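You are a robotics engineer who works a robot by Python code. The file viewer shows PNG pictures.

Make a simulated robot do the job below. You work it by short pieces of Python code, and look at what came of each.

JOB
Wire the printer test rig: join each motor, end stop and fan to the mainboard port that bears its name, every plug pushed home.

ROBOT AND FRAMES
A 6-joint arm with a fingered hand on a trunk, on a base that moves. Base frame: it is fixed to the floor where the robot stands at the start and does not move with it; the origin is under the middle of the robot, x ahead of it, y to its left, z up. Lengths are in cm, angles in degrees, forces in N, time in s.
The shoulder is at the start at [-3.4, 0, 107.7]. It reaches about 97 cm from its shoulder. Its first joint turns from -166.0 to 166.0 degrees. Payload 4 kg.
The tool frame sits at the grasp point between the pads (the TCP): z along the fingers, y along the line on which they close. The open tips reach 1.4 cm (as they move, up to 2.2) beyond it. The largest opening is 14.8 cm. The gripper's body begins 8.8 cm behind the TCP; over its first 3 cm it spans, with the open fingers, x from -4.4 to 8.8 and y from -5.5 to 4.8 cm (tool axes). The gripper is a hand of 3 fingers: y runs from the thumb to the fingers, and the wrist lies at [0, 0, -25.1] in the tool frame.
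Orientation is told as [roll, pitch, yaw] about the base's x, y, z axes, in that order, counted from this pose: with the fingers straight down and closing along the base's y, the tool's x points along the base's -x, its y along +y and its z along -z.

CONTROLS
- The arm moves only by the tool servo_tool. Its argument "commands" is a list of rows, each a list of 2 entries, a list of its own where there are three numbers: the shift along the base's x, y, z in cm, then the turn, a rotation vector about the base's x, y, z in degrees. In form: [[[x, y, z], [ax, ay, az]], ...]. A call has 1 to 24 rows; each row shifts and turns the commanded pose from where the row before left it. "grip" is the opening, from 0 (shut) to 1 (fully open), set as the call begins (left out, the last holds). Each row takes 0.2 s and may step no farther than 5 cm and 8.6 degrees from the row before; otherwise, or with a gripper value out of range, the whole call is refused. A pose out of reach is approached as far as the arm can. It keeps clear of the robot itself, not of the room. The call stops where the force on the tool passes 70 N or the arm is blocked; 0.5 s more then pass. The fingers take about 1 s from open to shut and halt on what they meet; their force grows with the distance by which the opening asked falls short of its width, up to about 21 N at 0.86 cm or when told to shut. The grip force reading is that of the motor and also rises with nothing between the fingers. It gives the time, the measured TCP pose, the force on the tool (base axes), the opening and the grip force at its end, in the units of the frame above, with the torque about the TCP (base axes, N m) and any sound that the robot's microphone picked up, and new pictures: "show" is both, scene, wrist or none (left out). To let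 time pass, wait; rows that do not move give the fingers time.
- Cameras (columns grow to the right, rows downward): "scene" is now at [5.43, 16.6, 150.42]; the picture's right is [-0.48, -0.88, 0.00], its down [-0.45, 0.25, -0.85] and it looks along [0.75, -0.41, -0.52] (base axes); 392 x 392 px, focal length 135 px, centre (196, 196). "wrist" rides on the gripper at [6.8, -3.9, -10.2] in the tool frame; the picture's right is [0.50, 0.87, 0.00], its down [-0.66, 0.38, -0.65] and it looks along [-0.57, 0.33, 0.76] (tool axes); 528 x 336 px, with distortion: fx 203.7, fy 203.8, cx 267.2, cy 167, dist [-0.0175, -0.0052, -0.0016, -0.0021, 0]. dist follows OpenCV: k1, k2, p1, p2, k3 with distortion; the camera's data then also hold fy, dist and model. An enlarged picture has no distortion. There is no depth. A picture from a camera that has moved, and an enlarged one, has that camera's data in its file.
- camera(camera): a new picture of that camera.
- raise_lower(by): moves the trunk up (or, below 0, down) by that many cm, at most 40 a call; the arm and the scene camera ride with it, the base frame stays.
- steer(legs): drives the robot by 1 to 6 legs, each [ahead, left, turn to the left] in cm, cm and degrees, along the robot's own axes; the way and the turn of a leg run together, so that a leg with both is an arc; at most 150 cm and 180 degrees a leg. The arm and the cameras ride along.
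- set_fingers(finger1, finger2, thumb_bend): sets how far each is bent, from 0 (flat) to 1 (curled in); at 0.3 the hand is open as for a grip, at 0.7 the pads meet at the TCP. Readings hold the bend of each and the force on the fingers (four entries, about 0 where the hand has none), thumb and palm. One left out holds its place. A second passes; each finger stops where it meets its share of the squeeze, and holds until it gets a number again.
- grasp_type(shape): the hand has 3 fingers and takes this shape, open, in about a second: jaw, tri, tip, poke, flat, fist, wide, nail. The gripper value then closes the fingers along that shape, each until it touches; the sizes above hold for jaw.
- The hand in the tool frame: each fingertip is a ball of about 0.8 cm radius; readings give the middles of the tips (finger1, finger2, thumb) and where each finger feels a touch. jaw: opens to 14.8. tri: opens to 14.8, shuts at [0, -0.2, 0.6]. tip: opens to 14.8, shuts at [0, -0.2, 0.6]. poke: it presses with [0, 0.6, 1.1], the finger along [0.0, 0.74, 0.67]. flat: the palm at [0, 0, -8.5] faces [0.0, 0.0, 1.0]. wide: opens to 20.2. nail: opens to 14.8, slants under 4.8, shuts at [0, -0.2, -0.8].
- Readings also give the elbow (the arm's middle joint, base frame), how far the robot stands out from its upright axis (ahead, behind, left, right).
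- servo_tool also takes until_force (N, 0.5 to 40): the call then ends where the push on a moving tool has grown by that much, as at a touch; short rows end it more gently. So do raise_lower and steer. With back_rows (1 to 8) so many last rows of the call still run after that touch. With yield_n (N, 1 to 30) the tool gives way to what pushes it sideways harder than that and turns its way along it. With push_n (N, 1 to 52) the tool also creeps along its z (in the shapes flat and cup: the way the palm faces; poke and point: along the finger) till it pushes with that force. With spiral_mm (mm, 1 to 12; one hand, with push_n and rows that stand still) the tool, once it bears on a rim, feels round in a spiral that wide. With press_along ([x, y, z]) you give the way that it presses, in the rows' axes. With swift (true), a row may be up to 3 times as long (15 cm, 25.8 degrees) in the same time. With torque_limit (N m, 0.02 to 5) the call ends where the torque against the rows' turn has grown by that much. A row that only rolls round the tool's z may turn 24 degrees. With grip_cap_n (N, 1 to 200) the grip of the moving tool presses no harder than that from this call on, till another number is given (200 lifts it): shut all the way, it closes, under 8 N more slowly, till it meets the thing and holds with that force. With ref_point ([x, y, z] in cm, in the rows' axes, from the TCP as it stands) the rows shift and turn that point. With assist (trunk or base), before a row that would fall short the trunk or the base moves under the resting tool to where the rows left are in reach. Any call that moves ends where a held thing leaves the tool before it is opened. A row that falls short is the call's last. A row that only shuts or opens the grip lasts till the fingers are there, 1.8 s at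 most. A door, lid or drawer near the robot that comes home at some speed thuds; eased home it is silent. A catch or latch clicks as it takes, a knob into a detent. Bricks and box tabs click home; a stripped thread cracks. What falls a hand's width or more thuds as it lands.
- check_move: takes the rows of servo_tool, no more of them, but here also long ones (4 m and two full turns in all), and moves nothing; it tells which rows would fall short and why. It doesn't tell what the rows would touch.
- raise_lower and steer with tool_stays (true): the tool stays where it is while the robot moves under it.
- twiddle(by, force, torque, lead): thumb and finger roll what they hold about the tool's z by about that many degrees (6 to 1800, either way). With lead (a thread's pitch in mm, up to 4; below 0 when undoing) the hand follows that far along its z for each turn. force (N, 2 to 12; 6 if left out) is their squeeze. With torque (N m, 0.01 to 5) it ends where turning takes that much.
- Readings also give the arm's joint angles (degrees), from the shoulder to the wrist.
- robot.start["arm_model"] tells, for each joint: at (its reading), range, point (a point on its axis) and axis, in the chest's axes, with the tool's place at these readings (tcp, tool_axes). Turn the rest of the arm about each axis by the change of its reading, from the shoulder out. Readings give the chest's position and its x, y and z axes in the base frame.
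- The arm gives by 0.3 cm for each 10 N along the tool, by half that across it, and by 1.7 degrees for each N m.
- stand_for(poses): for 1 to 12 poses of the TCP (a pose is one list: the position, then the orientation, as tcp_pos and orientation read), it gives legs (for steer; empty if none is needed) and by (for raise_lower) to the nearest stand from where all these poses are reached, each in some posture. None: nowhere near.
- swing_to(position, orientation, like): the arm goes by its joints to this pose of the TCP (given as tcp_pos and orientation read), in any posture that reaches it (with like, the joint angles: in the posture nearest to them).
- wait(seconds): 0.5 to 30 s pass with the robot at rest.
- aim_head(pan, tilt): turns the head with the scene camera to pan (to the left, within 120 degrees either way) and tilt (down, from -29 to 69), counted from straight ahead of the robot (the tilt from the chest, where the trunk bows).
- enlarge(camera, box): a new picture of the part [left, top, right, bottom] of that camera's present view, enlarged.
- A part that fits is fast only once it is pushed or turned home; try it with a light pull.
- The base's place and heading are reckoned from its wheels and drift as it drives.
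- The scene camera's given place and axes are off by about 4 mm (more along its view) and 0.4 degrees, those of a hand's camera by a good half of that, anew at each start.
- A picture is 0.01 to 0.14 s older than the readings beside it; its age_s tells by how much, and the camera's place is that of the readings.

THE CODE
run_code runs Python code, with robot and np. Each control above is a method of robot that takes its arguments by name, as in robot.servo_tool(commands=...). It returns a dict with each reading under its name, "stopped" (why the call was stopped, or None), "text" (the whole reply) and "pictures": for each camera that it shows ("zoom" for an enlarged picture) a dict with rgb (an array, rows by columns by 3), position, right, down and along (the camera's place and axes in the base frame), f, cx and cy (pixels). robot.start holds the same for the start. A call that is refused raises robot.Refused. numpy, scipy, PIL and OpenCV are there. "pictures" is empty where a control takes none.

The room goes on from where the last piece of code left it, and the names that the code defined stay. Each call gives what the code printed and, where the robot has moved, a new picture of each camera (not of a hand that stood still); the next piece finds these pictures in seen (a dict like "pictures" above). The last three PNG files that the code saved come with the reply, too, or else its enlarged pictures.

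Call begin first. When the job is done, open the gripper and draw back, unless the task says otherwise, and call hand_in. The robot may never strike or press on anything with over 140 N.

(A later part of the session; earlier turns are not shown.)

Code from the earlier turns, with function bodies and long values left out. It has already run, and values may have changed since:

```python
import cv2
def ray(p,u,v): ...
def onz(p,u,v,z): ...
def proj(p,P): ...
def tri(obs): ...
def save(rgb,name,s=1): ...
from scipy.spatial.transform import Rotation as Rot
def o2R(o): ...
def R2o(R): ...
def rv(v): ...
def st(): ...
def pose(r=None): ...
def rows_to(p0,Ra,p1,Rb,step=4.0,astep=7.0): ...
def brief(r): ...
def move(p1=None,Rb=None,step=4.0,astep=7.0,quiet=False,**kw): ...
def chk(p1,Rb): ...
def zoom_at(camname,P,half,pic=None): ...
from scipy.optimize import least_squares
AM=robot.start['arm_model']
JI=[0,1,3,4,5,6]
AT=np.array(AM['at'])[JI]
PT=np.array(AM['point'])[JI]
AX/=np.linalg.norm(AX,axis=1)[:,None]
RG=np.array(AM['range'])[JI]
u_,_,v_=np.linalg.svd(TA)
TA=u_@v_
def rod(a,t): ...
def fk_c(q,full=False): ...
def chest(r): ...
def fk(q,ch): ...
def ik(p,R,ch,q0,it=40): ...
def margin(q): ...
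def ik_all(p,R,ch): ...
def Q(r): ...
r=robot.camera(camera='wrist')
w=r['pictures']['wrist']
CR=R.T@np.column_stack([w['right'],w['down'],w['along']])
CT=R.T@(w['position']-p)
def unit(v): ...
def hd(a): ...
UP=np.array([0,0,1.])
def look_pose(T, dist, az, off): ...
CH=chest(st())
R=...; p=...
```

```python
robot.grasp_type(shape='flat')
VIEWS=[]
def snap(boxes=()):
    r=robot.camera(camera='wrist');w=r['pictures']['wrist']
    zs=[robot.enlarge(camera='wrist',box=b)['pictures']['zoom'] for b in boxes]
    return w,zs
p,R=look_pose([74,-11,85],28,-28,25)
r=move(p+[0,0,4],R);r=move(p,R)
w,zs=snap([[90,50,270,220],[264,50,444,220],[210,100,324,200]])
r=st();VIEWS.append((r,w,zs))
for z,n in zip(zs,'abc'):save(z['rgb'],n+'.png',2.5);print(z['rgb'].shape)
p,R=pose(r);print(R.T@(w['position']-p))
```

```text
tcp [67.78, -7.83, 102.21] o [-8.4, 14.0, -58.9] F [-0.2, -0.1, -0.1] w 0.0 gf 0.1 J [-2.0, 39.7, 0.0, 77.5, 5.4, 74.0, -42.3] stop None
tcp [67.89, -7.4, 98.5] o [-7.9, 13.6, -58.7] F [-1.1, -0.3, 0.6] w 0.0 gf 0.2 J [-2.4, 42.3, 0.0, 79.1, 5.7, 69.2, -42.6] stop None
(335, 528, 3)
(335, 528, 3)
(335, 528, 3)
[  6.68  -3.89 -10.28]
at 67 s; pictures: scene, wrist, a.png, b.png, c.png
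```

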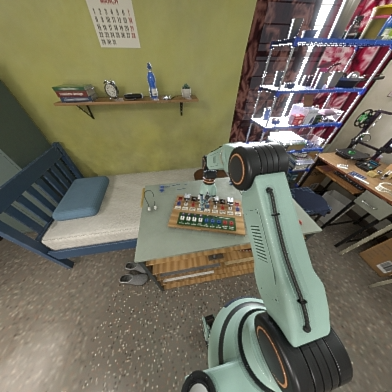

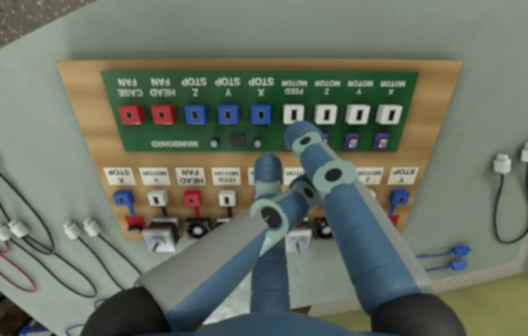

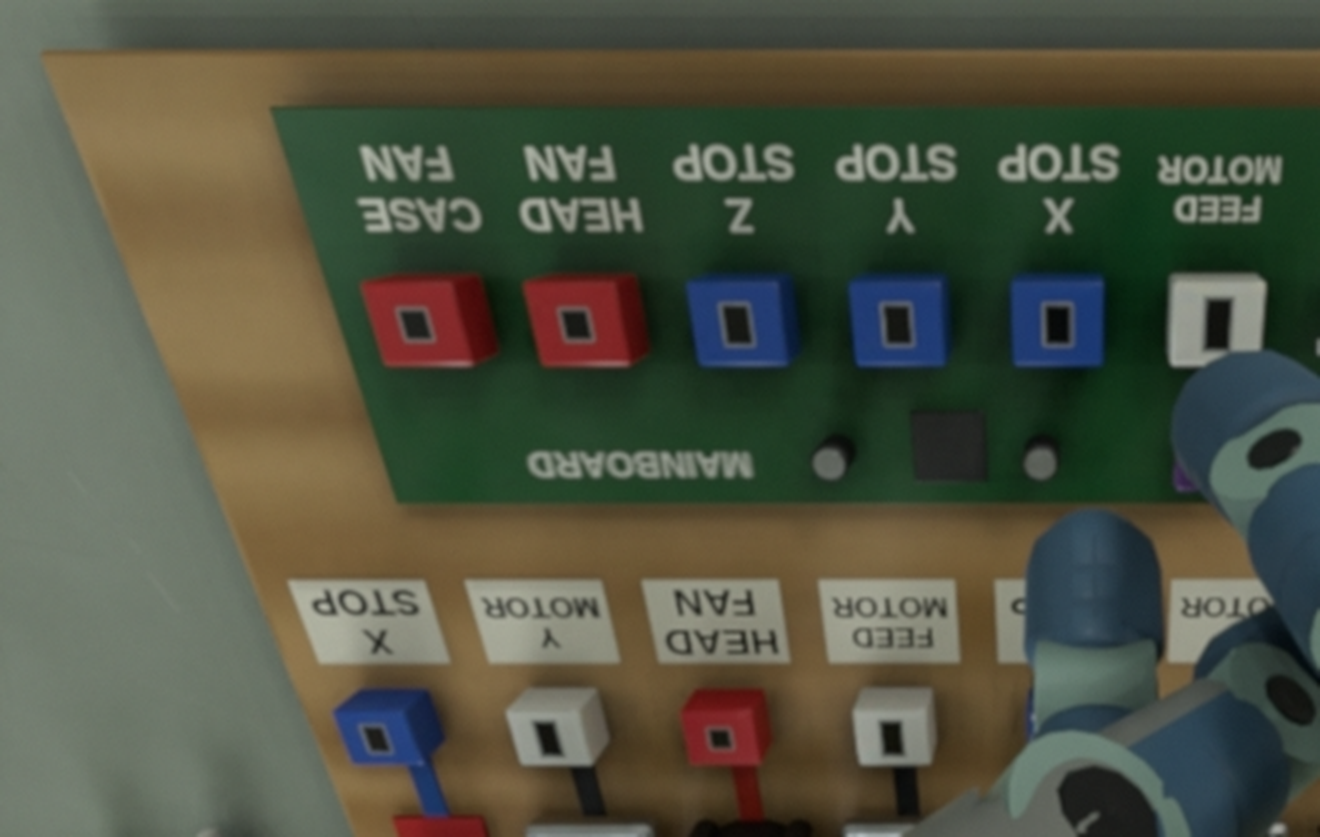

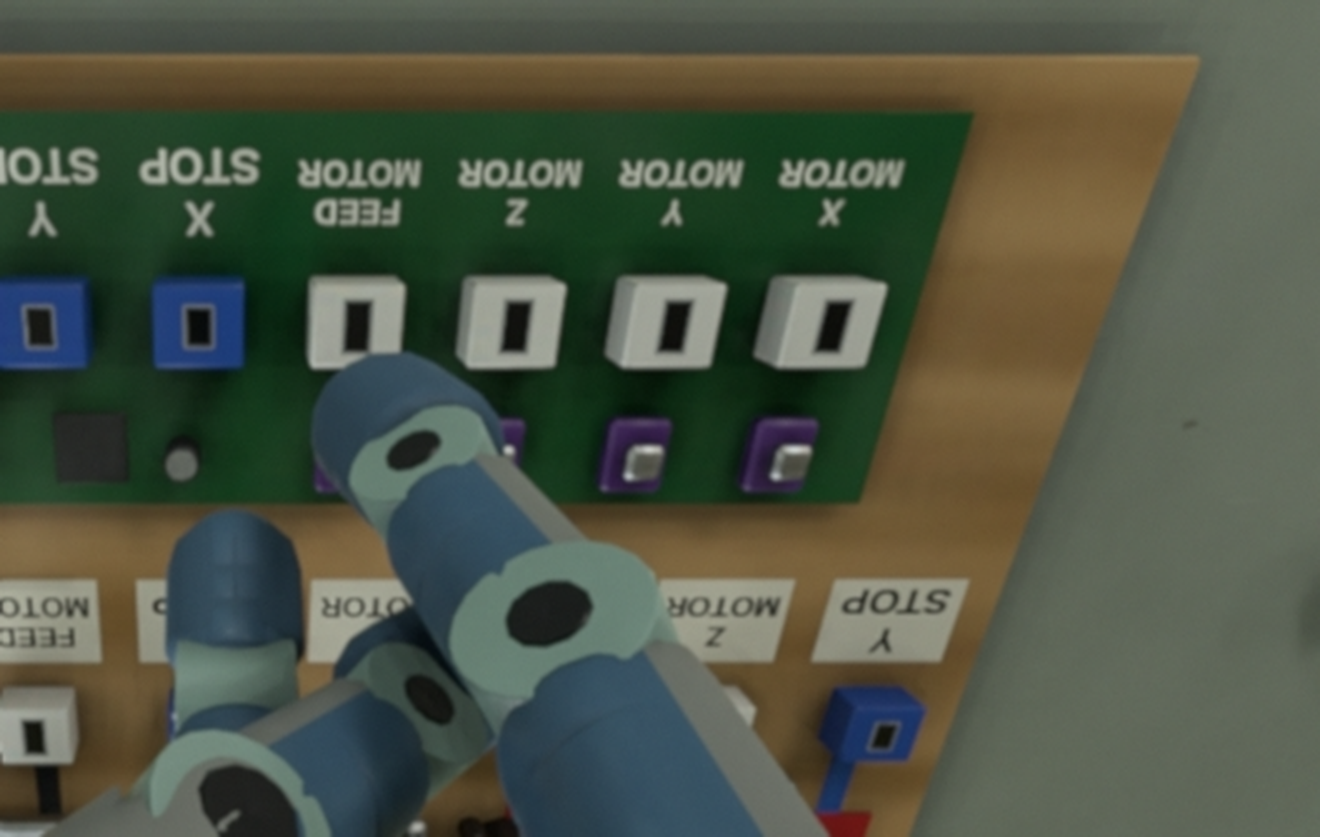

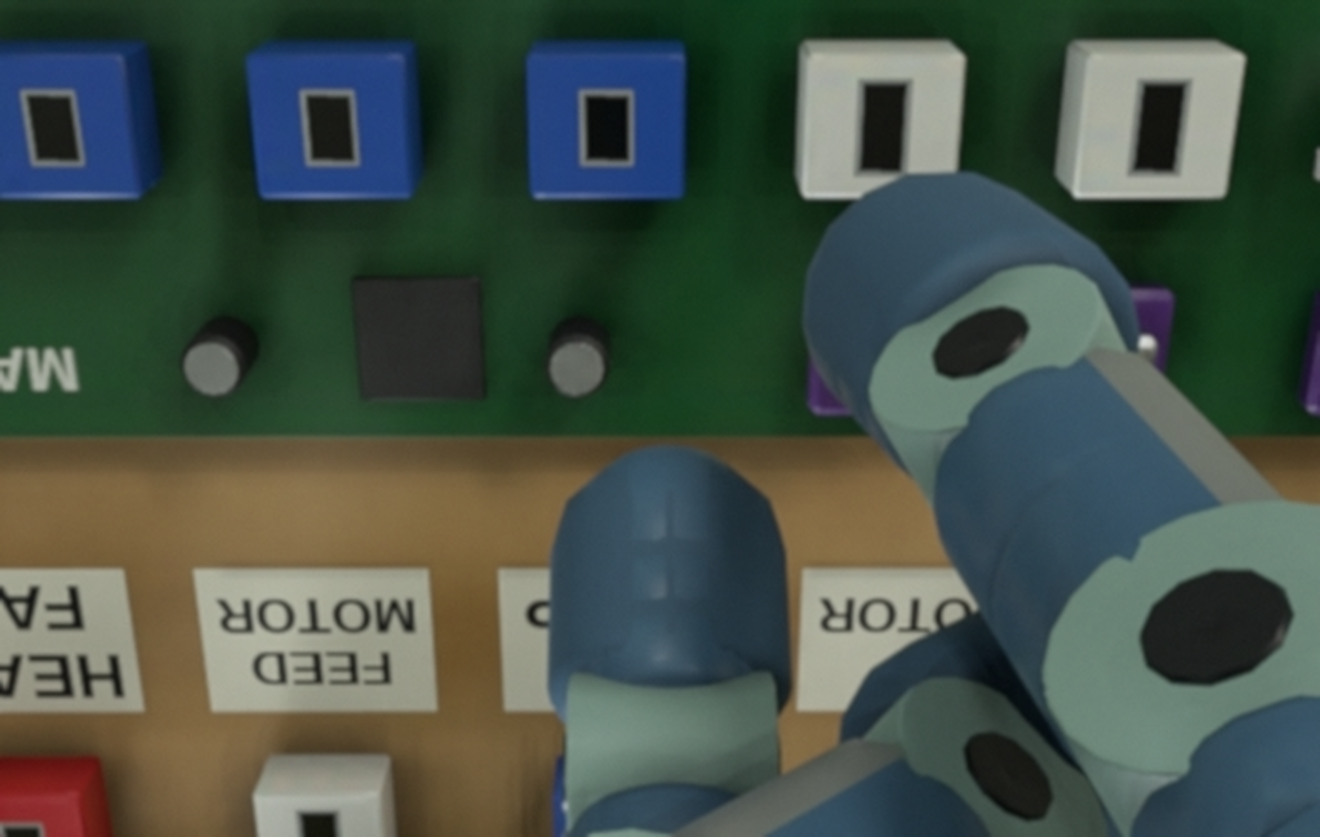

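```python
robot.grasp_type(shape='wide')
BOX=[[100,40,270,148],[260,40,430,148],[100,130,270,238],[260,130,430,238]]
for T,dist,az,off in [([76,-11,85],28,-28,25),([69,-23,85],22,-28,15),([82,0,85],22,-28,22),([78,-5,85],24,-100,15),([72,-17,85],24,40,18)]:
    p,R=look_pose(T,dist,az,off)
    print(ik_all(p,R,CH)[:1])
    r=move(p,R,grip=1.0)
    w,zs=snap(BOX);r=st();VIEWS.append((r,w,zs))
    p,R=pose(r);print(R.T@(w['position']-p))
im=np.vstack([np.hstack([VIEWS[i][1]['rgb'] for i in ii]) for ii in [(1,2),(3,4),(5,0)]]);save(im,'a.png')
```

```text
[array([ -2.39,  45.51,  72.86,   5.48,  72.37, -42.03])]
tcp [69.98, -7.6, 98.48] o [-8.0, 13.6, -59.2] F [0.2, 0.0, 0.6] w 20.12 gf 0.1 J [-2.4, 45.5, 0.0, 72.9, 5.7, 72.3, -41.8] stop None
[  6.68  -3.98 -10.19]
[array([ 11.29,  57.76,  59.46,   3.62,  84.34, -54.72])]
tcp [66.66, -21.6, 93.4] o [-13.7, 22.2, -60.9] F [0.3, -0.9, 0.1] w 20.12 gf 0.1 J [11.2, 58.6, 0.0, 58.3, 3.7, 84.8, -54.6] stop None
[  6.64  -3.95 -10.43]
[array([-10.65,  70.42,  31.68,   8.09,  90.39, -32.48])]
tcp [78.5, 1.91, 93.79] o [-10.1, 16.1, -59.5] F [-0.6, 0.2, 0.8] w 20.12 gf 0.1 J [-10.8, 70.0, 0.0, 31.9, 7.9, 91.0, -32.3] stop None
[  6.8   -3.95 -10.11]
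[array([-1.11, 50.84, 70.2 , 30.67, 58.27, 13.81])]
tcp [78.66, -1.7, 95.42] o [-13.7, 21.9, -132.9] F [0.0, -0.3, -0.9] w 20.12 gf 0.2 J [-1.1, 50.9, 0.0, 70.5, 30.6, 58.0, 13.9] stop None
[  6.72  -3.85 -10.12]
[array([  -0.22,   49.9 ,   71.51,  -18.35,   70.49, -101.24])]
tcp [68.69, -19.43, 95.37] o [-11.7, 19.6, 8.3] F [0.3, -0.8, 0.4] w 20.12 gf 0.0 J [-0.3, 49.7, 0.0, 71.9, -18.3, 70.3, -101.5] stop None
[  6.76  -4.11 -10.1 ]
at 84 s; pictures: scene, wrist, a.png
```

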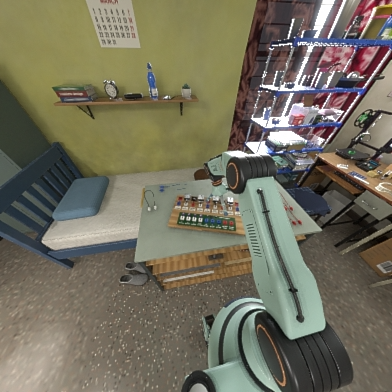

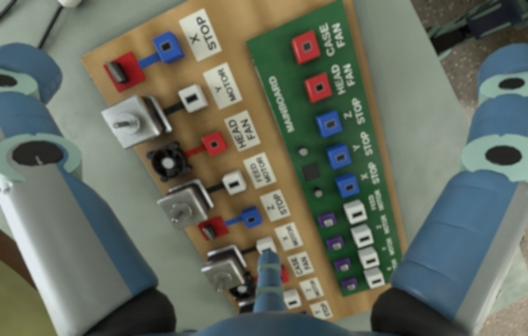

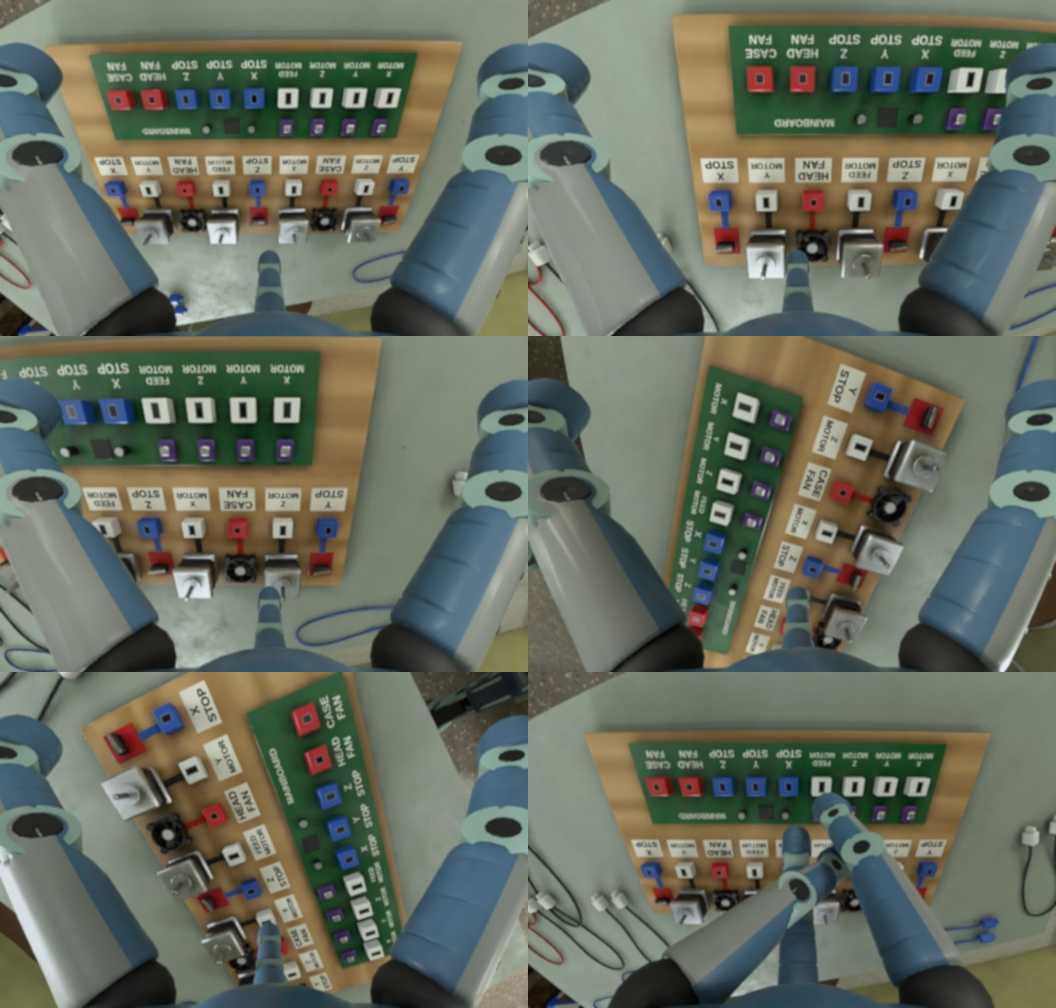

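```python
DEV=['Y STOP','Z MOTOR','CASE FAN','X MOTOR','Z STOP','FEED MOTOR','HEAD FAN','Y MOTOR','X STOP']
MB=['X MOTOR','Y MOTOR','Z MOTOR','FEED MOTOR','X STOP','Y STOP','Z STOP','HEAD FAN','CASE FAN']
V=[v[1] for v in VIEWS]
m0=tri([(V[1],391,99),(V[3],288,411-336),(V[4],747-528,407-336),(V[5],375,954-672)]);print(m0)
m8=tri([(V[1],118,100),(V[2],759-528,79),(V[5],308,718-672)]);print(m8)
d0=tri([(V[1],402,188),(V[3],328,530-336),(V[4],881-528,397-336)]);print(d0)
d8=tri([(V[1],114,190),(V[2],719-528,202),(V[5],166,718-672)]);print(d8)
def projN(p,P):
    q=np.array(P,float)-np.array(p['position'])
    x=q@np.array(p['right']);y=q@np.array(p['down']);z=q@np.array(p['along'])
    z=np.where(z>0.1,z,0.1);x=x/z;y=y/z
    if 'dist' in p:
        k1,k2,p1,p2,k3=p['dist'];r2=np.minimum(x*x+y*y,4)
        s=1+k1*r2+k2*r2*r2+k3*r2**3
        x,y=x*s+2*p1*x*y+p2*(r2+2*x*x), y*s+p1*(r2+2*y*y)+2*p2*x*y
    return np.stack([p['cx']+p['f']*x,p['cy']+p.get('fy',p['f'])*y],-1)
def rect(p,C,ex,ey,hw,hh,ppc):
    # picture of plane through C: columns along ex, rows along ey
    a=(np.arange(int(2*hw*ppc))+0.5)/ppc-hw;b=(np.arange(int(2*hh*ppc))+0.5)/ppc-hh
    P=np.array(C)+a[None,:,None]*np.array(ex)+b[:,None,None]*np.array(ey)
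    uv=projN(p,P).astype(np.float32)-0.5
    return cv2.remap(p['rgb'],uv[...,0],uv[...,1],cv2.INTER_CUBIC,borderMode=cv2.BORDER_CONSTANT)
SM=np.linspace(m0[0],m8[0],9);SD=np.linspace(d0[0],d8[0],9)
EX=unit((m8[0]-m0[0]+d8[0]-d0[0])*[1,1,0]);EF=np.cross(UP,EX);print(EX,EF,np.linalg.norm(m8[0]-m0[0])/8,np.linalg.norm(d8[0]-d0[0])/8)
def bestzoom(zs,P,m=12):
    best=None
    for z in zs:
        u,v=proj(z,P);H,W=z['rgb'].shape[:2];d=min(u,W-u,v,H-v)
        if d>m and (best is None or d>best[0]):best=(d,z)
    return best and best[1]
rowsI=[]
for r,w,zs in VIEWS:
    row=[]
    for P in list(SM)+list(SD):
        z=bestzoom(zs,P)
        row.append(rect(z,P,EX,-EF,1.4,1.4,25) if z else np.zeros((70,70,3),np.uint8))
    rowsI.append(np.hstack(row))
save(np.vstack(rowsI),'a.png')
```

```text
(array([74.94,  5.78, 85.87]), [array([-1.9,  0.2]), array([0.1, 0.4]), array([-1.2, -1.7]), array([-0.3,  0.6])])
(array([ 60.12, -21.93,  86.02]), [array([-0.6, -0.3]), array([-0.5, -1.3]), array([-1.3,  1.6])])
(array([88.42,  4.49, 85.27]), [array([-1.2,  1. ]), array([0.2, 0.3]), array([-1.4, -1.7])])
(array([ 68.87, -32.65,  84.83]), [array([-0.3, -0.3]), array([-0.8, -0.2]), array([-0. ,  1.6])])
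[-0.47 -0.88 -0.  ] [ 0.88 -0.47  0.  ] 3.9276763500598433 5.247448121257043
at 84 s; pictures: a.png
```

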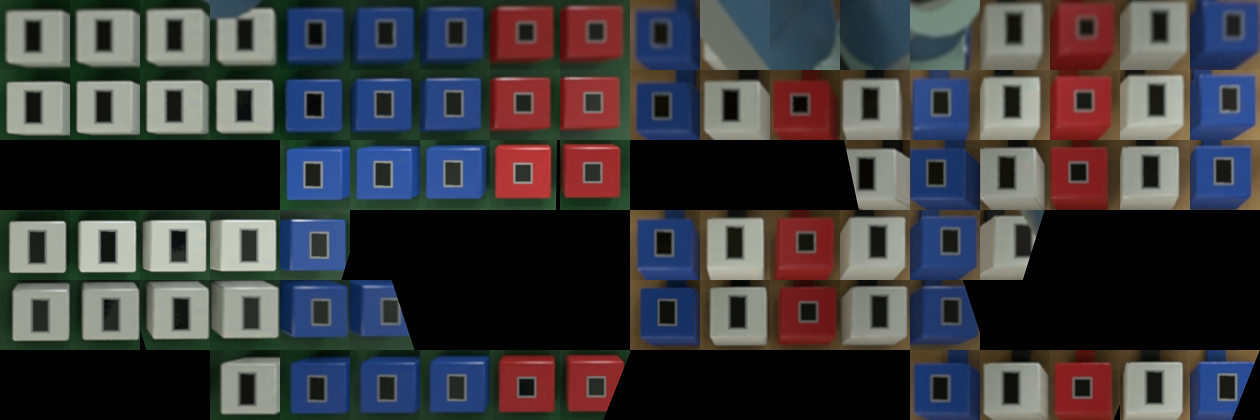

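```python
from scipy import ndimage as ndi
def slot_detect(z,P,kind,ex=None,ef=None):
    ex=EX if ex is None else ex;ef=EF if ef is None else ef
    ppc=50;im=rect(z,P,ex,-ef,1.4,1.4,ppc).astype(float)
    g=ndi.gaussian_filter(im.max(2),1)
    c=g[45:95,45:95];i,j=np.unravel_index(ndi.uniform_filter(g,18)[45:95,45:95].argmin(),c.shape);i+=45;j+=45
    dark=np.median(g[i-5:i+6,j-5:j+6]);br=np.percentile(g[25:115,25:115],70)
    if br-dark<30:return None
    lab,n=ndi.label(g<dark+0.4*(br-dark));m=ndi.binary_fill_holes(lab==lab[i,j])
    ii,jj=np.nonzero(m);wd=np.sqrt(12*jj.var())/ppc;ht=np.sqrt(12*ii.var())/ppc
    if not(0.45<wd<0.8 and 0.5<ht<1.45) or abs(m.sum()/ppc**2/(wd*ht)-1)>0.03:return None
    X=np.array(P)+((jj.mean()+.5)/ppc-1.4)*ex-((ii.mean()+.5)/ppc-1.4)*ef
    return X,wd,ht
NAMES=MB+DEV
OBS=[]
for vi,(r,w,zs) in enumerate(VIEWS):
    for k,P in enumerate(list(SM)+list(SD)):
        z=bestzoom(zs,P,25)
        if not z:continue
        d=slot_detect(z,P,NAMES[k])
        if d is None:continue
        uv=proj(z,d[0]);OBS.append((vi,k,(uv[0]-z['cx'])/z['f'],(uv[1]-z['cy'])/z.get('fy',z['f']),d[1],d[2]))
print(len(OBS))
for t in ['MOTOR','STOP','FAN']:print(t,np.median([o[4:] for o in OBS if t in NAMES[o[1]]],axis=0))
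print({k:v for k,v in VIEWS[1][2][0].items() if k!='rgb'})
def camR(p):
    u,_,v=np.linalg.svd(np.column_stack([p['right'],p['down'],p['along']]));return u@v
def board_pts(b):
    ef=hd(b[2]);ex=np.cross(ef,UP);o=np.array([b[0],b[1],0]);k=np.arange(9)-4
    return np.vstack([o+k[:,None]*b[3]*ex+UP*b[4], o+(k[:,None]*b[5]+b[6])*ex+b[7]*ef+UP*b[8]])
def ba(x):
    b=x[:9];he=x[9:15];res=[];pts=board_pts(b)
    for vi,k,xx,yy,_,_ in OBS:
        w=VIEWS[vi][1];dv=x[15+6*vi:21+6*vi]
        Rc=rv(dv[3:])@camR(w);pc=w['position']+dv[:3]+Rc@he[:3];Rc=Rc@rv(he[3:])
        q=Rc.T@(pts[k]-pc);res+=[(q[0]/q[2]-xx)/0.0006,(q[1]/q[2]-yy)/0.0006]
    res+=list(he[:3]/0.25)+list(he[3:]/0.25)
    for vi in range(len(VIEWS)):
        dv=x[15+6*vi:21+6*vi];res+=list(dv[:3]/0.07)+list(dv[3:]/0.12)
    return np.array(res)
x0=np.r_[67.5,-8.1,-28,3.93,85.9,5.25,0,12.5,85.1,np.zeros(6+6*len(VIEWS))]
s=least_squares(ba,x0,loss='soft_l1');print(s.x[:9],s.x[9:15]);print(s.x[15:].reshape(-1,6));print(np.std(s.fun[:2*len(OBS)]),np.abs(s.fun).max())
print(np.sqrt(np.diag(np.linalg.inv(s.jac.T@s.jac)))[:15])
```

```text
73
MOTOR [0.6  1.23]
STOP [0.58 0.87]
FAN [0.6  0.66]
{'position': array([ 65.8 ,  -5.45, 110.38]), 'right': array([0.47, 0.88, 0.  ]), 'down': array([ 0.8 , -0.43,  0.42]), 'along': array([ 0.37, -0.2 , -0.91]), 'f': 618.9, 'cx': 517.8, 'cy': 392.4, 'age_s': 0.034}
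[ 67.46  -8.23 -27.8    3.9   86.11   5.2   -0.    12.49  85.5 ] [-0.17 -0.05  0.03 -0.13  0.02 -0.  ]
[[ 0.01 -0.03 -0.07  0.07  0.03 -0.04]
 [-0.04 -0.05  0.03  0.   -0.05 -0.04]
 [-0.02  0.    0.05  0.03 -0.03  0.03]
 [ 0.01  0.01 -0.05 -0.05  0.09  0.03]
 [ 0.02  0.02 -0.01 -0.04  0.01 -0.04]
 [ 0.    0.04  0.05  0.01 -0.04  0.07]]
0.27166965469280285 1.0339669252491477
[0.07 0.07 0.17 0.01 0.24 0.02 0.01 0.05 0.24 0.07 0.1  0.22 0.09 0.08 0.16]
at 84 s; pictures: none, as the robot has not moved
```

```python
BRD=s.x[:9].copy();HE=s.x[9:15].copy()
def set_board(b):
    global BRD,SM,SD,EF,EX
    BRD=np.array(b);pts=board_pts(b);SM=pts[:9];SD=pts[9:];EF=hd(b[2]);EX=np.cross(EF,UP)
set_board(BRD)
def fix(w):
    w=dict(w);Rc=camR(w);w['raw']=(np.array(w['position']),Rc)
    w['position']=w['position']+Rc@HE[:3];Rc=Rc@rv(HE[3:])
    w['right'],w['down'],w['along']=Rc.T
    return w
def wcam(): return fix(robot.camera(camera='wrist')['pictures']['wrist'])
def wzoom(P,half=28,w=None):
    w=w or wcam()
    return fix(zoom_at('wrist',P,half,w))
def topview(p,C,hw,hh,ppc,name=None,grid=5):
    # map: up = +x, left = +y
    im=rect(p,C,[0,-1,0],[-1,0,0],hw,hh,ppc).copy()
    if grid:
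        for x in np.arange(np.ceil((C[0]-hh)/grid)*grid,C[0]+hh,grid):
            v=int((C[0]+hh-x)*ppc);cv2.line(im,(0,v),(8,v),(255,255,0),1);cv2.putText(im,'%d'%x,(10,v+4),0,0.4,(255,255,0),1)
            for y in np.arange(np.ceil((C[1]-hw)/grid)*grid,C[1]+hw,grid):
                u=int((C[1]+hw-y)*ppc);cv2.circle(im,(u,v),1,(255,255,0),-1)
        for y in np.arange(np.ceil((C[1]-hw)/grid)*grid,C[1]+hw,grid):
            u=int((C[1]+hw-y)*ppc);cv2.line(im,(u,0),(u,8),(255,255,0),1);cv2.putText(im,'%d'%y,(u-10,22),0,0.4,(255,255,0),1)
    if name:save(im,name)
    return im
p,R=look_pose([66,-52,83],34,-45,25);print(ik_all(p,R,CH)[:1])
r=move(p,R)
w=wcam();z=fix(robot.enlarge(camera='wrist',box=[90,10,440,240])['pictures']['zoom'])
topview(z,[68,-54,83],28,28,16,'a.png')
PV=[]
P=np.array([53.4,-47.6,83.3])
for az,off in [(-45,10),(30,35),(-120,35)]:
    p,R=look_pose(P,20,az,off);print(p,ik_all(p,R,CH)[:1])
```

```text
[array([ 33.93,  57.54,  44.29,   2.52,  90.5 , -59.6 ])]
tcp [59.53, -45.33, 101.84] o [-8.3, 13.6, -76.0] F [0.6, -0.8, -0.3] w 20.12 gf 0.1 J [33.8, 57.9, 0.0, 43.5, 2.3, 91.0, -59.4] stop None
[ 52.18 -46.2   90.17] [array([ 38.17,  73.39,  36.02,   0.58,  98.02, -63.98])]
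[ 49.37 -49.78  88.75] [array([  40.89,   50.4 ,   82.19,   -4.2 ,   45.21, -137.94])]
[ 55.8  -43.7   88.75] [array([37.06, 50.19, 82.25, 11.15, 46.48,  5.04])]
at 87 s; pictures: scene, wrist, a.png
```

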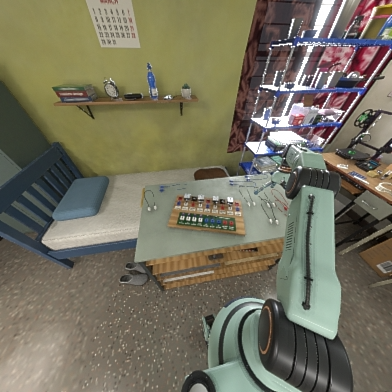

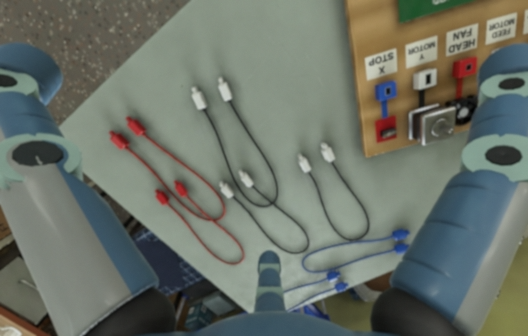

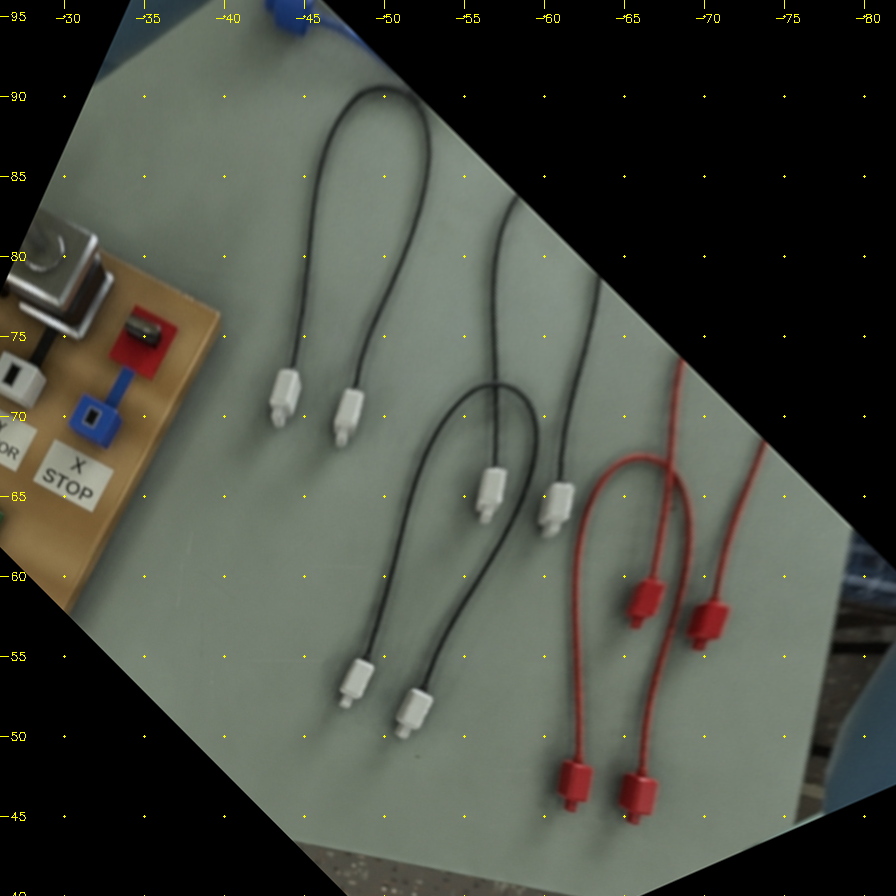

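```python
robot.grasp_type(shape='jaw')
P=np.array([53.6,-48.3,83.3]);PR=np.array([47.2,-62,83.3])
PV=[]
for az,off in [(-45,15),(30,38),(-120,38)]:
    p,R=look_pose(P+[-2,-4,0],23,az,off)
    r=move(p,R);w=wcam()
    PV.append((w,wzoom(P,28,w),wzoom(PR,28,w)))
save(np.vstack([np.hstack([a['rgb'],b['rgb']]) for w,a,b in PV]),'a.png',1.2)
```

```text
tcp [49.42, -50.04, 92.93] o [-13.3, 21.9, -77.8] F [-0.8, 0.3, 0.2] w 14.82 gf 0.0 J [42.2, 66.9, 0.0, 43.4, -0.3, 91.8, -67.5] stop None
tcp [45.55, -55.35, 90.83] o [-1.3, 2.7, 0.4] F [0.8, 0.4, 0.2] w 14.82 gf 0.0 J [48.1, 51.8, 0.0, 75.6, 0.3, 50.1, -148.6] stop None
tcp [55.22, -46.49, 90.84] o [-1.8, 2.6, -150.2] F [-0.3, 0.0, -1.0] w 14.82 gf 0.2 J [38.3, 50.0, 0.0, 78.5, 7.3, 49.6, 6.9] stop None
at 99 s; pictures: scene, wrist, a.png
```

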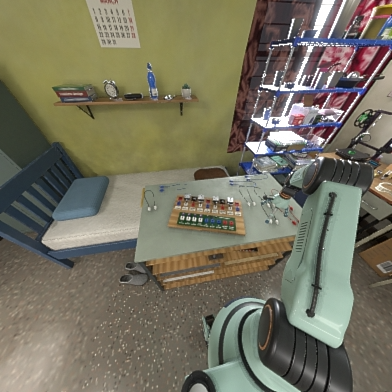

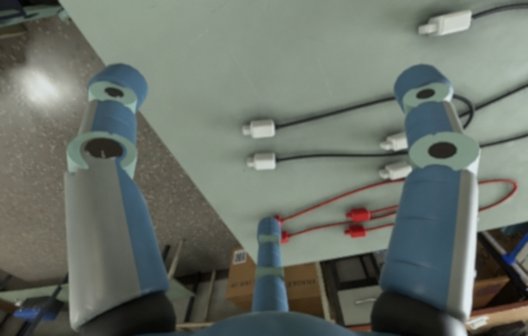

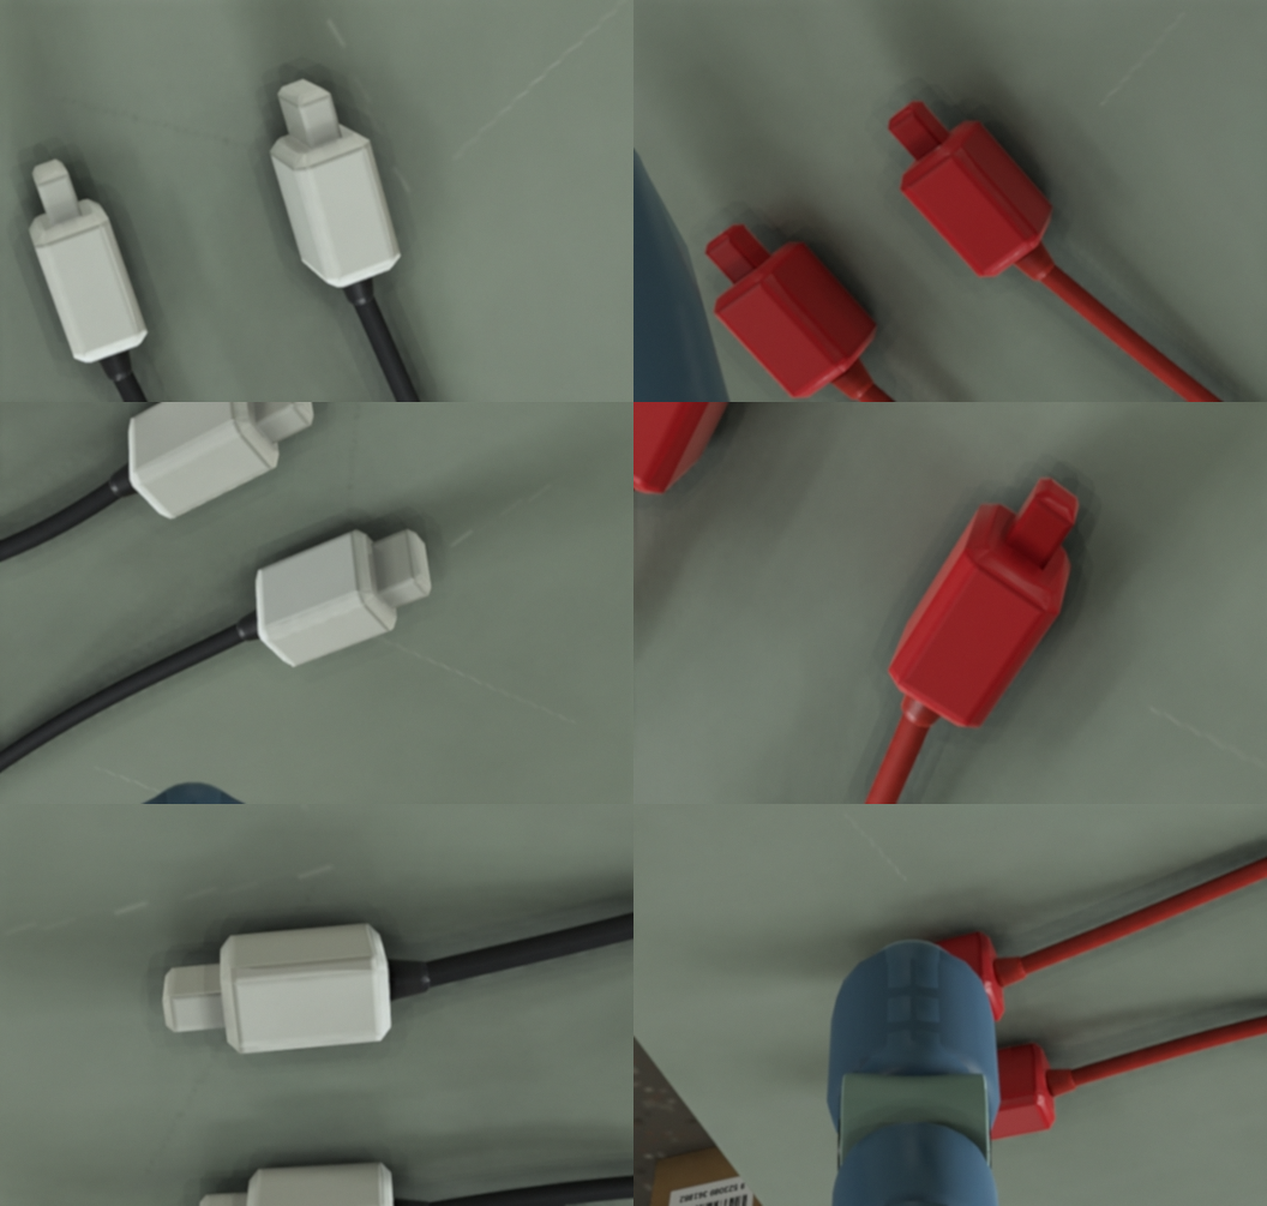

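```python
from scipy.spatial import ConvexHull
import itertools
# plug frame: x nose direction, y narrow width, z tall; origin = middle of the shoulder face
DIM={'w':np.array([2.3,1.5,1.7,0.17,1.0,0.55,1.15]),'r':np.array([2.3,1.5,1.7,0.17,1.0,0.55,0.6]),'b':np.array([2.3,1.5,1.7,0.17,1.0,0.55,0.85])}
def plug_verts(d):
    L,W,H,ch,tl,tw,th=d;B=[]
    for s in itertools.product([-1,1],repeat=3):
        s=np.array(s);h=np.array([L,W,H])/2
        for k in range(3):
            v=h-ch;v[k]=h[k];B.append(s*v-[L/2,0,0])
    T=[]
    for sy,sz in itertools.product([-1,1],repeat=2):
        T+=[[0,sy*tw/2,sz*th/2],[tl-0.17,sy*tw/2,sz*th/2],[tl,sy*(tw/2-0.08),sz*(th/2-0.08)]]
    return np.array(B),np.array(T)
def feat(rgb,kind):
    im=rgb.astype(np.float32);r,g,b=im[...,0],im[...,1],im[...,2]
    if kind=='w': f=0.5*(r+b)-1.5*np.maximum(g-r,0)-1.0*np.maximum(r-b-15,0)
    elif kind=='r': f=300*(r-g)/(r+g+20)
    else: f=500*(b-g)/(b+g+20)-1.0*np.maximum(g-r-45,0)*0
    return cv2.GaussianBlur(f,(0,0),1.0)
def contour_samples(pic,P,R,d,ds=7):
    Vs=plug_verts(d);uv=[projN(pic,P+V@R.T) for V in Vs];hs=[ConvexHull(u) for u in uv];out=[]
    for k in (0,1):
        idx=hs[k].vertices;oth=hs[1-k].equations
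        for i,j in zip(idx,np.roll(idx,-1)):
            e=uv[k][j]-uv[k][i];l=np.linalg.norm(e);n=int(l/ds+0.5)
            nr=np.array([e[1],-e[0]])/max(l,1e-6)
            for t in (np.arange(n)+.5)/max(n,1):
                q=uv[k][i]+t*e
                if (oth[:,:2]@q+oth[:,2]).max()<3:continue
                out.append((k*24+i,k*24+j,t,q[0],q[1],nr[0],nr[1]))
    return np.array(out)
def edge_search(F,S,rad):
    t=np.arange(-rad-3,rad+3.01,0.5)
    x=(S[:,3,None]+t*S[:,5,None]-0.5).astype(np.float32);y=(S[:,4,None]+t*S[:,6,None]-0.5).astype(np.float32)
    pr=cv2.remap(F,x,y,cv2.INTER_LINEAR,borderMode=cv2.BORDER_REPLICATE)
    g=(pr[:,:-6]-pr[:,6:]);tt=t[3:-3]
    sc=np.sqrt(np.maximum(g,0))*np.exp(-0.5*(tt/(rad*1.2))**2)
    k=np.clip(sc.argmax(1),1,len(tt)-2);ii=np.arange(len(k))
    a,b,c=g[ii,k-1],g[ii,k],g[ii,k+1];den=np.minimum(a-2*b+c,-1e-3)
    off=tt[k]+np.clip(0.25*(a-c)/den,-.5,.5)
    inside=(S[:,3]>3)&(S[:,3]<F.shape[1]-3)&(S[:,4]>3)&(S[:,4]<F.shape[0]-3)
    return off,np.clip((b-5)/15,0,1)*inside*(np.abs(off)<rad+0.6)
def fit_plug(pics,P,R,kind,prior=None,fitdim=False,rads=(22,16,12,8,6,4,3,3),occl=None,d=None):
    d=(DIM[kind] if d is None else d).copy();P=np.array(P,float);Fs=[feat(p['rgb'],kind) for p in pics];d0=d.copy()
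    for rad in rads:
        data=[]
        for pic,F in zip(pics,Fs):
            S=contour_samples(pic,P,R,d);off,wt=edge_search(F,S,rad)
            if occl is not None:
                V=np.vstack(plug_verts(d));X=P+(V[S[:,0].astype(int)]*(1-S[:,2:3])+V[S[:,1].astype(int)]*S[:,2:3])@R.T
                wt=wt*(~occl(pic,X))
            data.append((pic,S,off,wt))
        def res(x):
            dd=d+x[6:] if fitdim else d
            Pn=P+x[:3];Rn=rv(x[3:6])@R;V=np.vstack(plug_verts(dd));o=[]
            for pic,S,off,wt in data:
                X=Pn+(V[S[:,0].astype(int)]*(1-S[:,2:3])+V[S[:,1].astype(int)]*S[:,2:3])@Rn.T
                e=(((projN(pic,X)-S[:,3:5])*S[:,5:7]).sum(1)-off)
                sc=max(1.0,rad/4)
                o.append(wt*np.sign(e)*np.sqrt(np.log1p((e/sc)**2))*0.7)
            o.append(x[:3]/2);o.append(x[3:6]/30)
            if prior:o.append(prior(Pn,Rn))
            if fitdim:o.append((dd-d0)/0.2)
            return np.concatenate(o)
        s=least_squares(res,np.zeros(13 if fitdim else 6),x_scale=np.r_[[.1]*3,[3]*3,[.1]*7][:13 if fitdim else 6],max_nfev=12)
        P=P+s.x[:3];R=rv(s.x[3:6])@R
        if fitdim:d=d+s.x[6:]
    q=[(float(np.round((wt*(np.abs(off)<1.5)).sum())),int((wt>0).sum()),len(wt)) for _,_,off,wt in data]
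    return P,R,d,q
def overlay(pic,P,R,kind,d=None,s=1.0,col=(255,255,0),im=None):
    im=cv2.resize(pic['rgb'],None,fx=s,fy=s,interpolation=cv2.INTER_CUBIC) if im is None else im
    S=contour_samples(pic,P,R,DIM[kind] if d is None else d,6)
    for q in S: cv2.circle(im,(int((q[3]*s-.5)*16),int((q[4]*s-.5)*16)),14,col,-1,cv2.LINE_AA,4)
    return im
def flatR(az): a=hd(az);return np.column_stack([a,np.cross(UP,a),UP])
pics=[v[1] for v in PV]
Pw,Rw,dw,q=fit_plug(pics,[52.6,-47.9,83.3],flatR(162),'w',rads=(30,30,22,16,12,8))
Pw,Rw,dw,q=fit_plug(pics,Pw,Rw,'w',fitdim=True);print(Pw,Rw,dw,q)
pics2=[v[2] for v in PV][:2]
Pr,Rr,dr,q=fit_plug(pics2,[46.2,-61.7,83.3],flatR(175),'r',rads=(30,30,22,16,12,8))
Pr,Rr,dr,q=fit_plug(pics2,Pr,Rr,'r',fitdim=True);print(Pr,Rr,dr,q)
save(np.vstack([np.hstack([overlay(a,Pw,Rw,'w',dw),overlay(b,Pr,Rr,'r',dr)]) for w,a,b in PV]),'a.png')
```

```text
[ 52.57 -47.55  83.21] [[-0.89 -0.43  0.12]
 [ 0.44 -0.89  0.1 ]
 [ 0.07  0.14  0.99]] [2.23 1.27 1.54 0.15 0.81 0.57 1.03] [(14.0, 34, 63), (42.0, 59, 59), (71.0, 76, 76)]
[ 46.12 -61.41  83.4 ] [[-0.98 -0.19  0.08]
 [ 0.2  -0.97  0.13]
 [ 0.05  0.14  0.99]] [2.18 1.21 1.57 0.16 0.82 0.51 0.46] [(29.0, 35, 64), (75.0, 81, 81)]
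at 99 s; pictures: a.png
```

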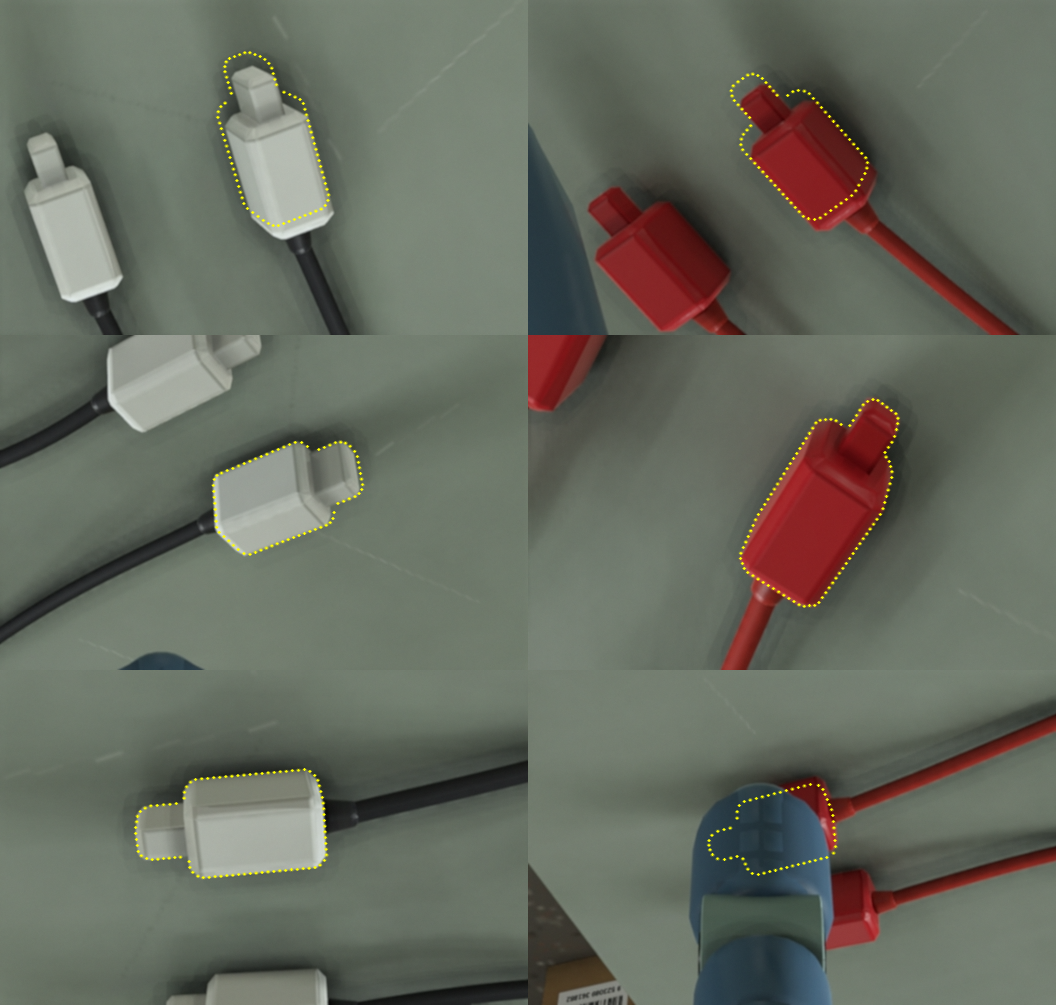

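```python
r=move([56,-40,92],o2R([0,0,-60]),grip=0.1)
r=move([56,-40,86],o2R([0,0,-60]))
def down(dz,f=3,step=0.25,dirn=(0,0,-1),**kw):
    n=int(np.ceil(dz/step));return robot.servo_tool(commands=[[list(map(float,np.array(dirn)*dz/n)),[0,0,0]]]*n,until_force=f,**kw)
r=down(3.5,2,0.15);brief(r);print(r['fingertips'])
r=robot.wait(seconds=1);print(r['text'])
p,R=pose(r);print([p+R@t for t in r['fingertips']])
r=move(p+[0,0,5])
```

```text
tcp [55.95, -40.17, 91.96] o [0.2, -0.4, -59.7] F [0.7, 0.2, -0.3] w 1.63 gf 0.1 J [32.1, 42.6, 0.0, 91.1, 3.5, 42.5, -75.0] stop None
tcp [55.95, -39.72, 86.08] o [-0.1, 0.1, -60.0] F [0.4, -0.7, 0.7] w 1.58 gf 0.2 J [31.6, 48.8, 0.0, 90.5, 3.6, 37.4, -74.6] stop None
tcp [56.02, -39.85, 83.46] o [-0.1, 0.0, -60.0] F [0.1, 0.0, 0.9] w 1.6 gf 0.0 J [31.5, 52.0, 0.0, 89.3, 3.7, 35.3, -74.7] stop stopped in row 19: the force on the tool changed by as much as was asked; the commanded pose now lies on the row's line, as far along as the tool got
[[1.33, 0.83, 0.56], [-1.34, 0.76, 0.53], [0.03, -1.66, 0.61]]
clock: 108.6
tcp_pos: [55.88, -39.78, 83.48]
orientation: [-0.1, 0.0, -60.0]
contact_force: [-0.4, -0.3, 0.6]
mean force: [0.15, -0.39, 0.0]
wrist_torque: [-0.02, 0.0, 0.01]
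gripper_width: 1.6
finger_force: 0.0
shape: jaw
bend: [0.66, 0.66, 0.66]
finger forces: [0.0, 0.0, 0.1, 0.1, 0.1, 0.0]
fingertips: [[1.33, 0.83, 0.56], [-1.34, 0.76, 0.53], [0.03, -1.66, 0.61]]
joint angles: [31.6, 51.9, 0.0, 89.5, 3.8, 35.1, -74.8]
elbow: [39.55, -23.62, 134.78]
trunk travel left (down, up): [-31.4, 0.3]
robot x, y, heading: [15.28, -2.78, -9.8]
stands out: [52.8, 26.0, 34.7, 35.3]
chest position: [11.39, -1.93, 116.84]
chest axes: [[0.9819, -0.1748, -0.0733], [0.1752, 0.9845, 0.0], [0.0722, -0.0128, 0.9973]]
head pan, tilt: [-10.1, 45.0]
[array([ 55.93, -38.21,  82.92]), array([ 57.21, -40.56,  82.95]), array([ 54.43, -40.58,  82.87])]
tcp [56.0, -39.83, 88.37] o [-0.3, 0.4, -59.9] F [0.0, 0.5, 0.1] w 1.61 gf 0.1 J [31.6, 46.5, 0.0, 90.6, 3.1, 39.9, -74.1] stop None
at 110 s; pictures: scene, wrist
```

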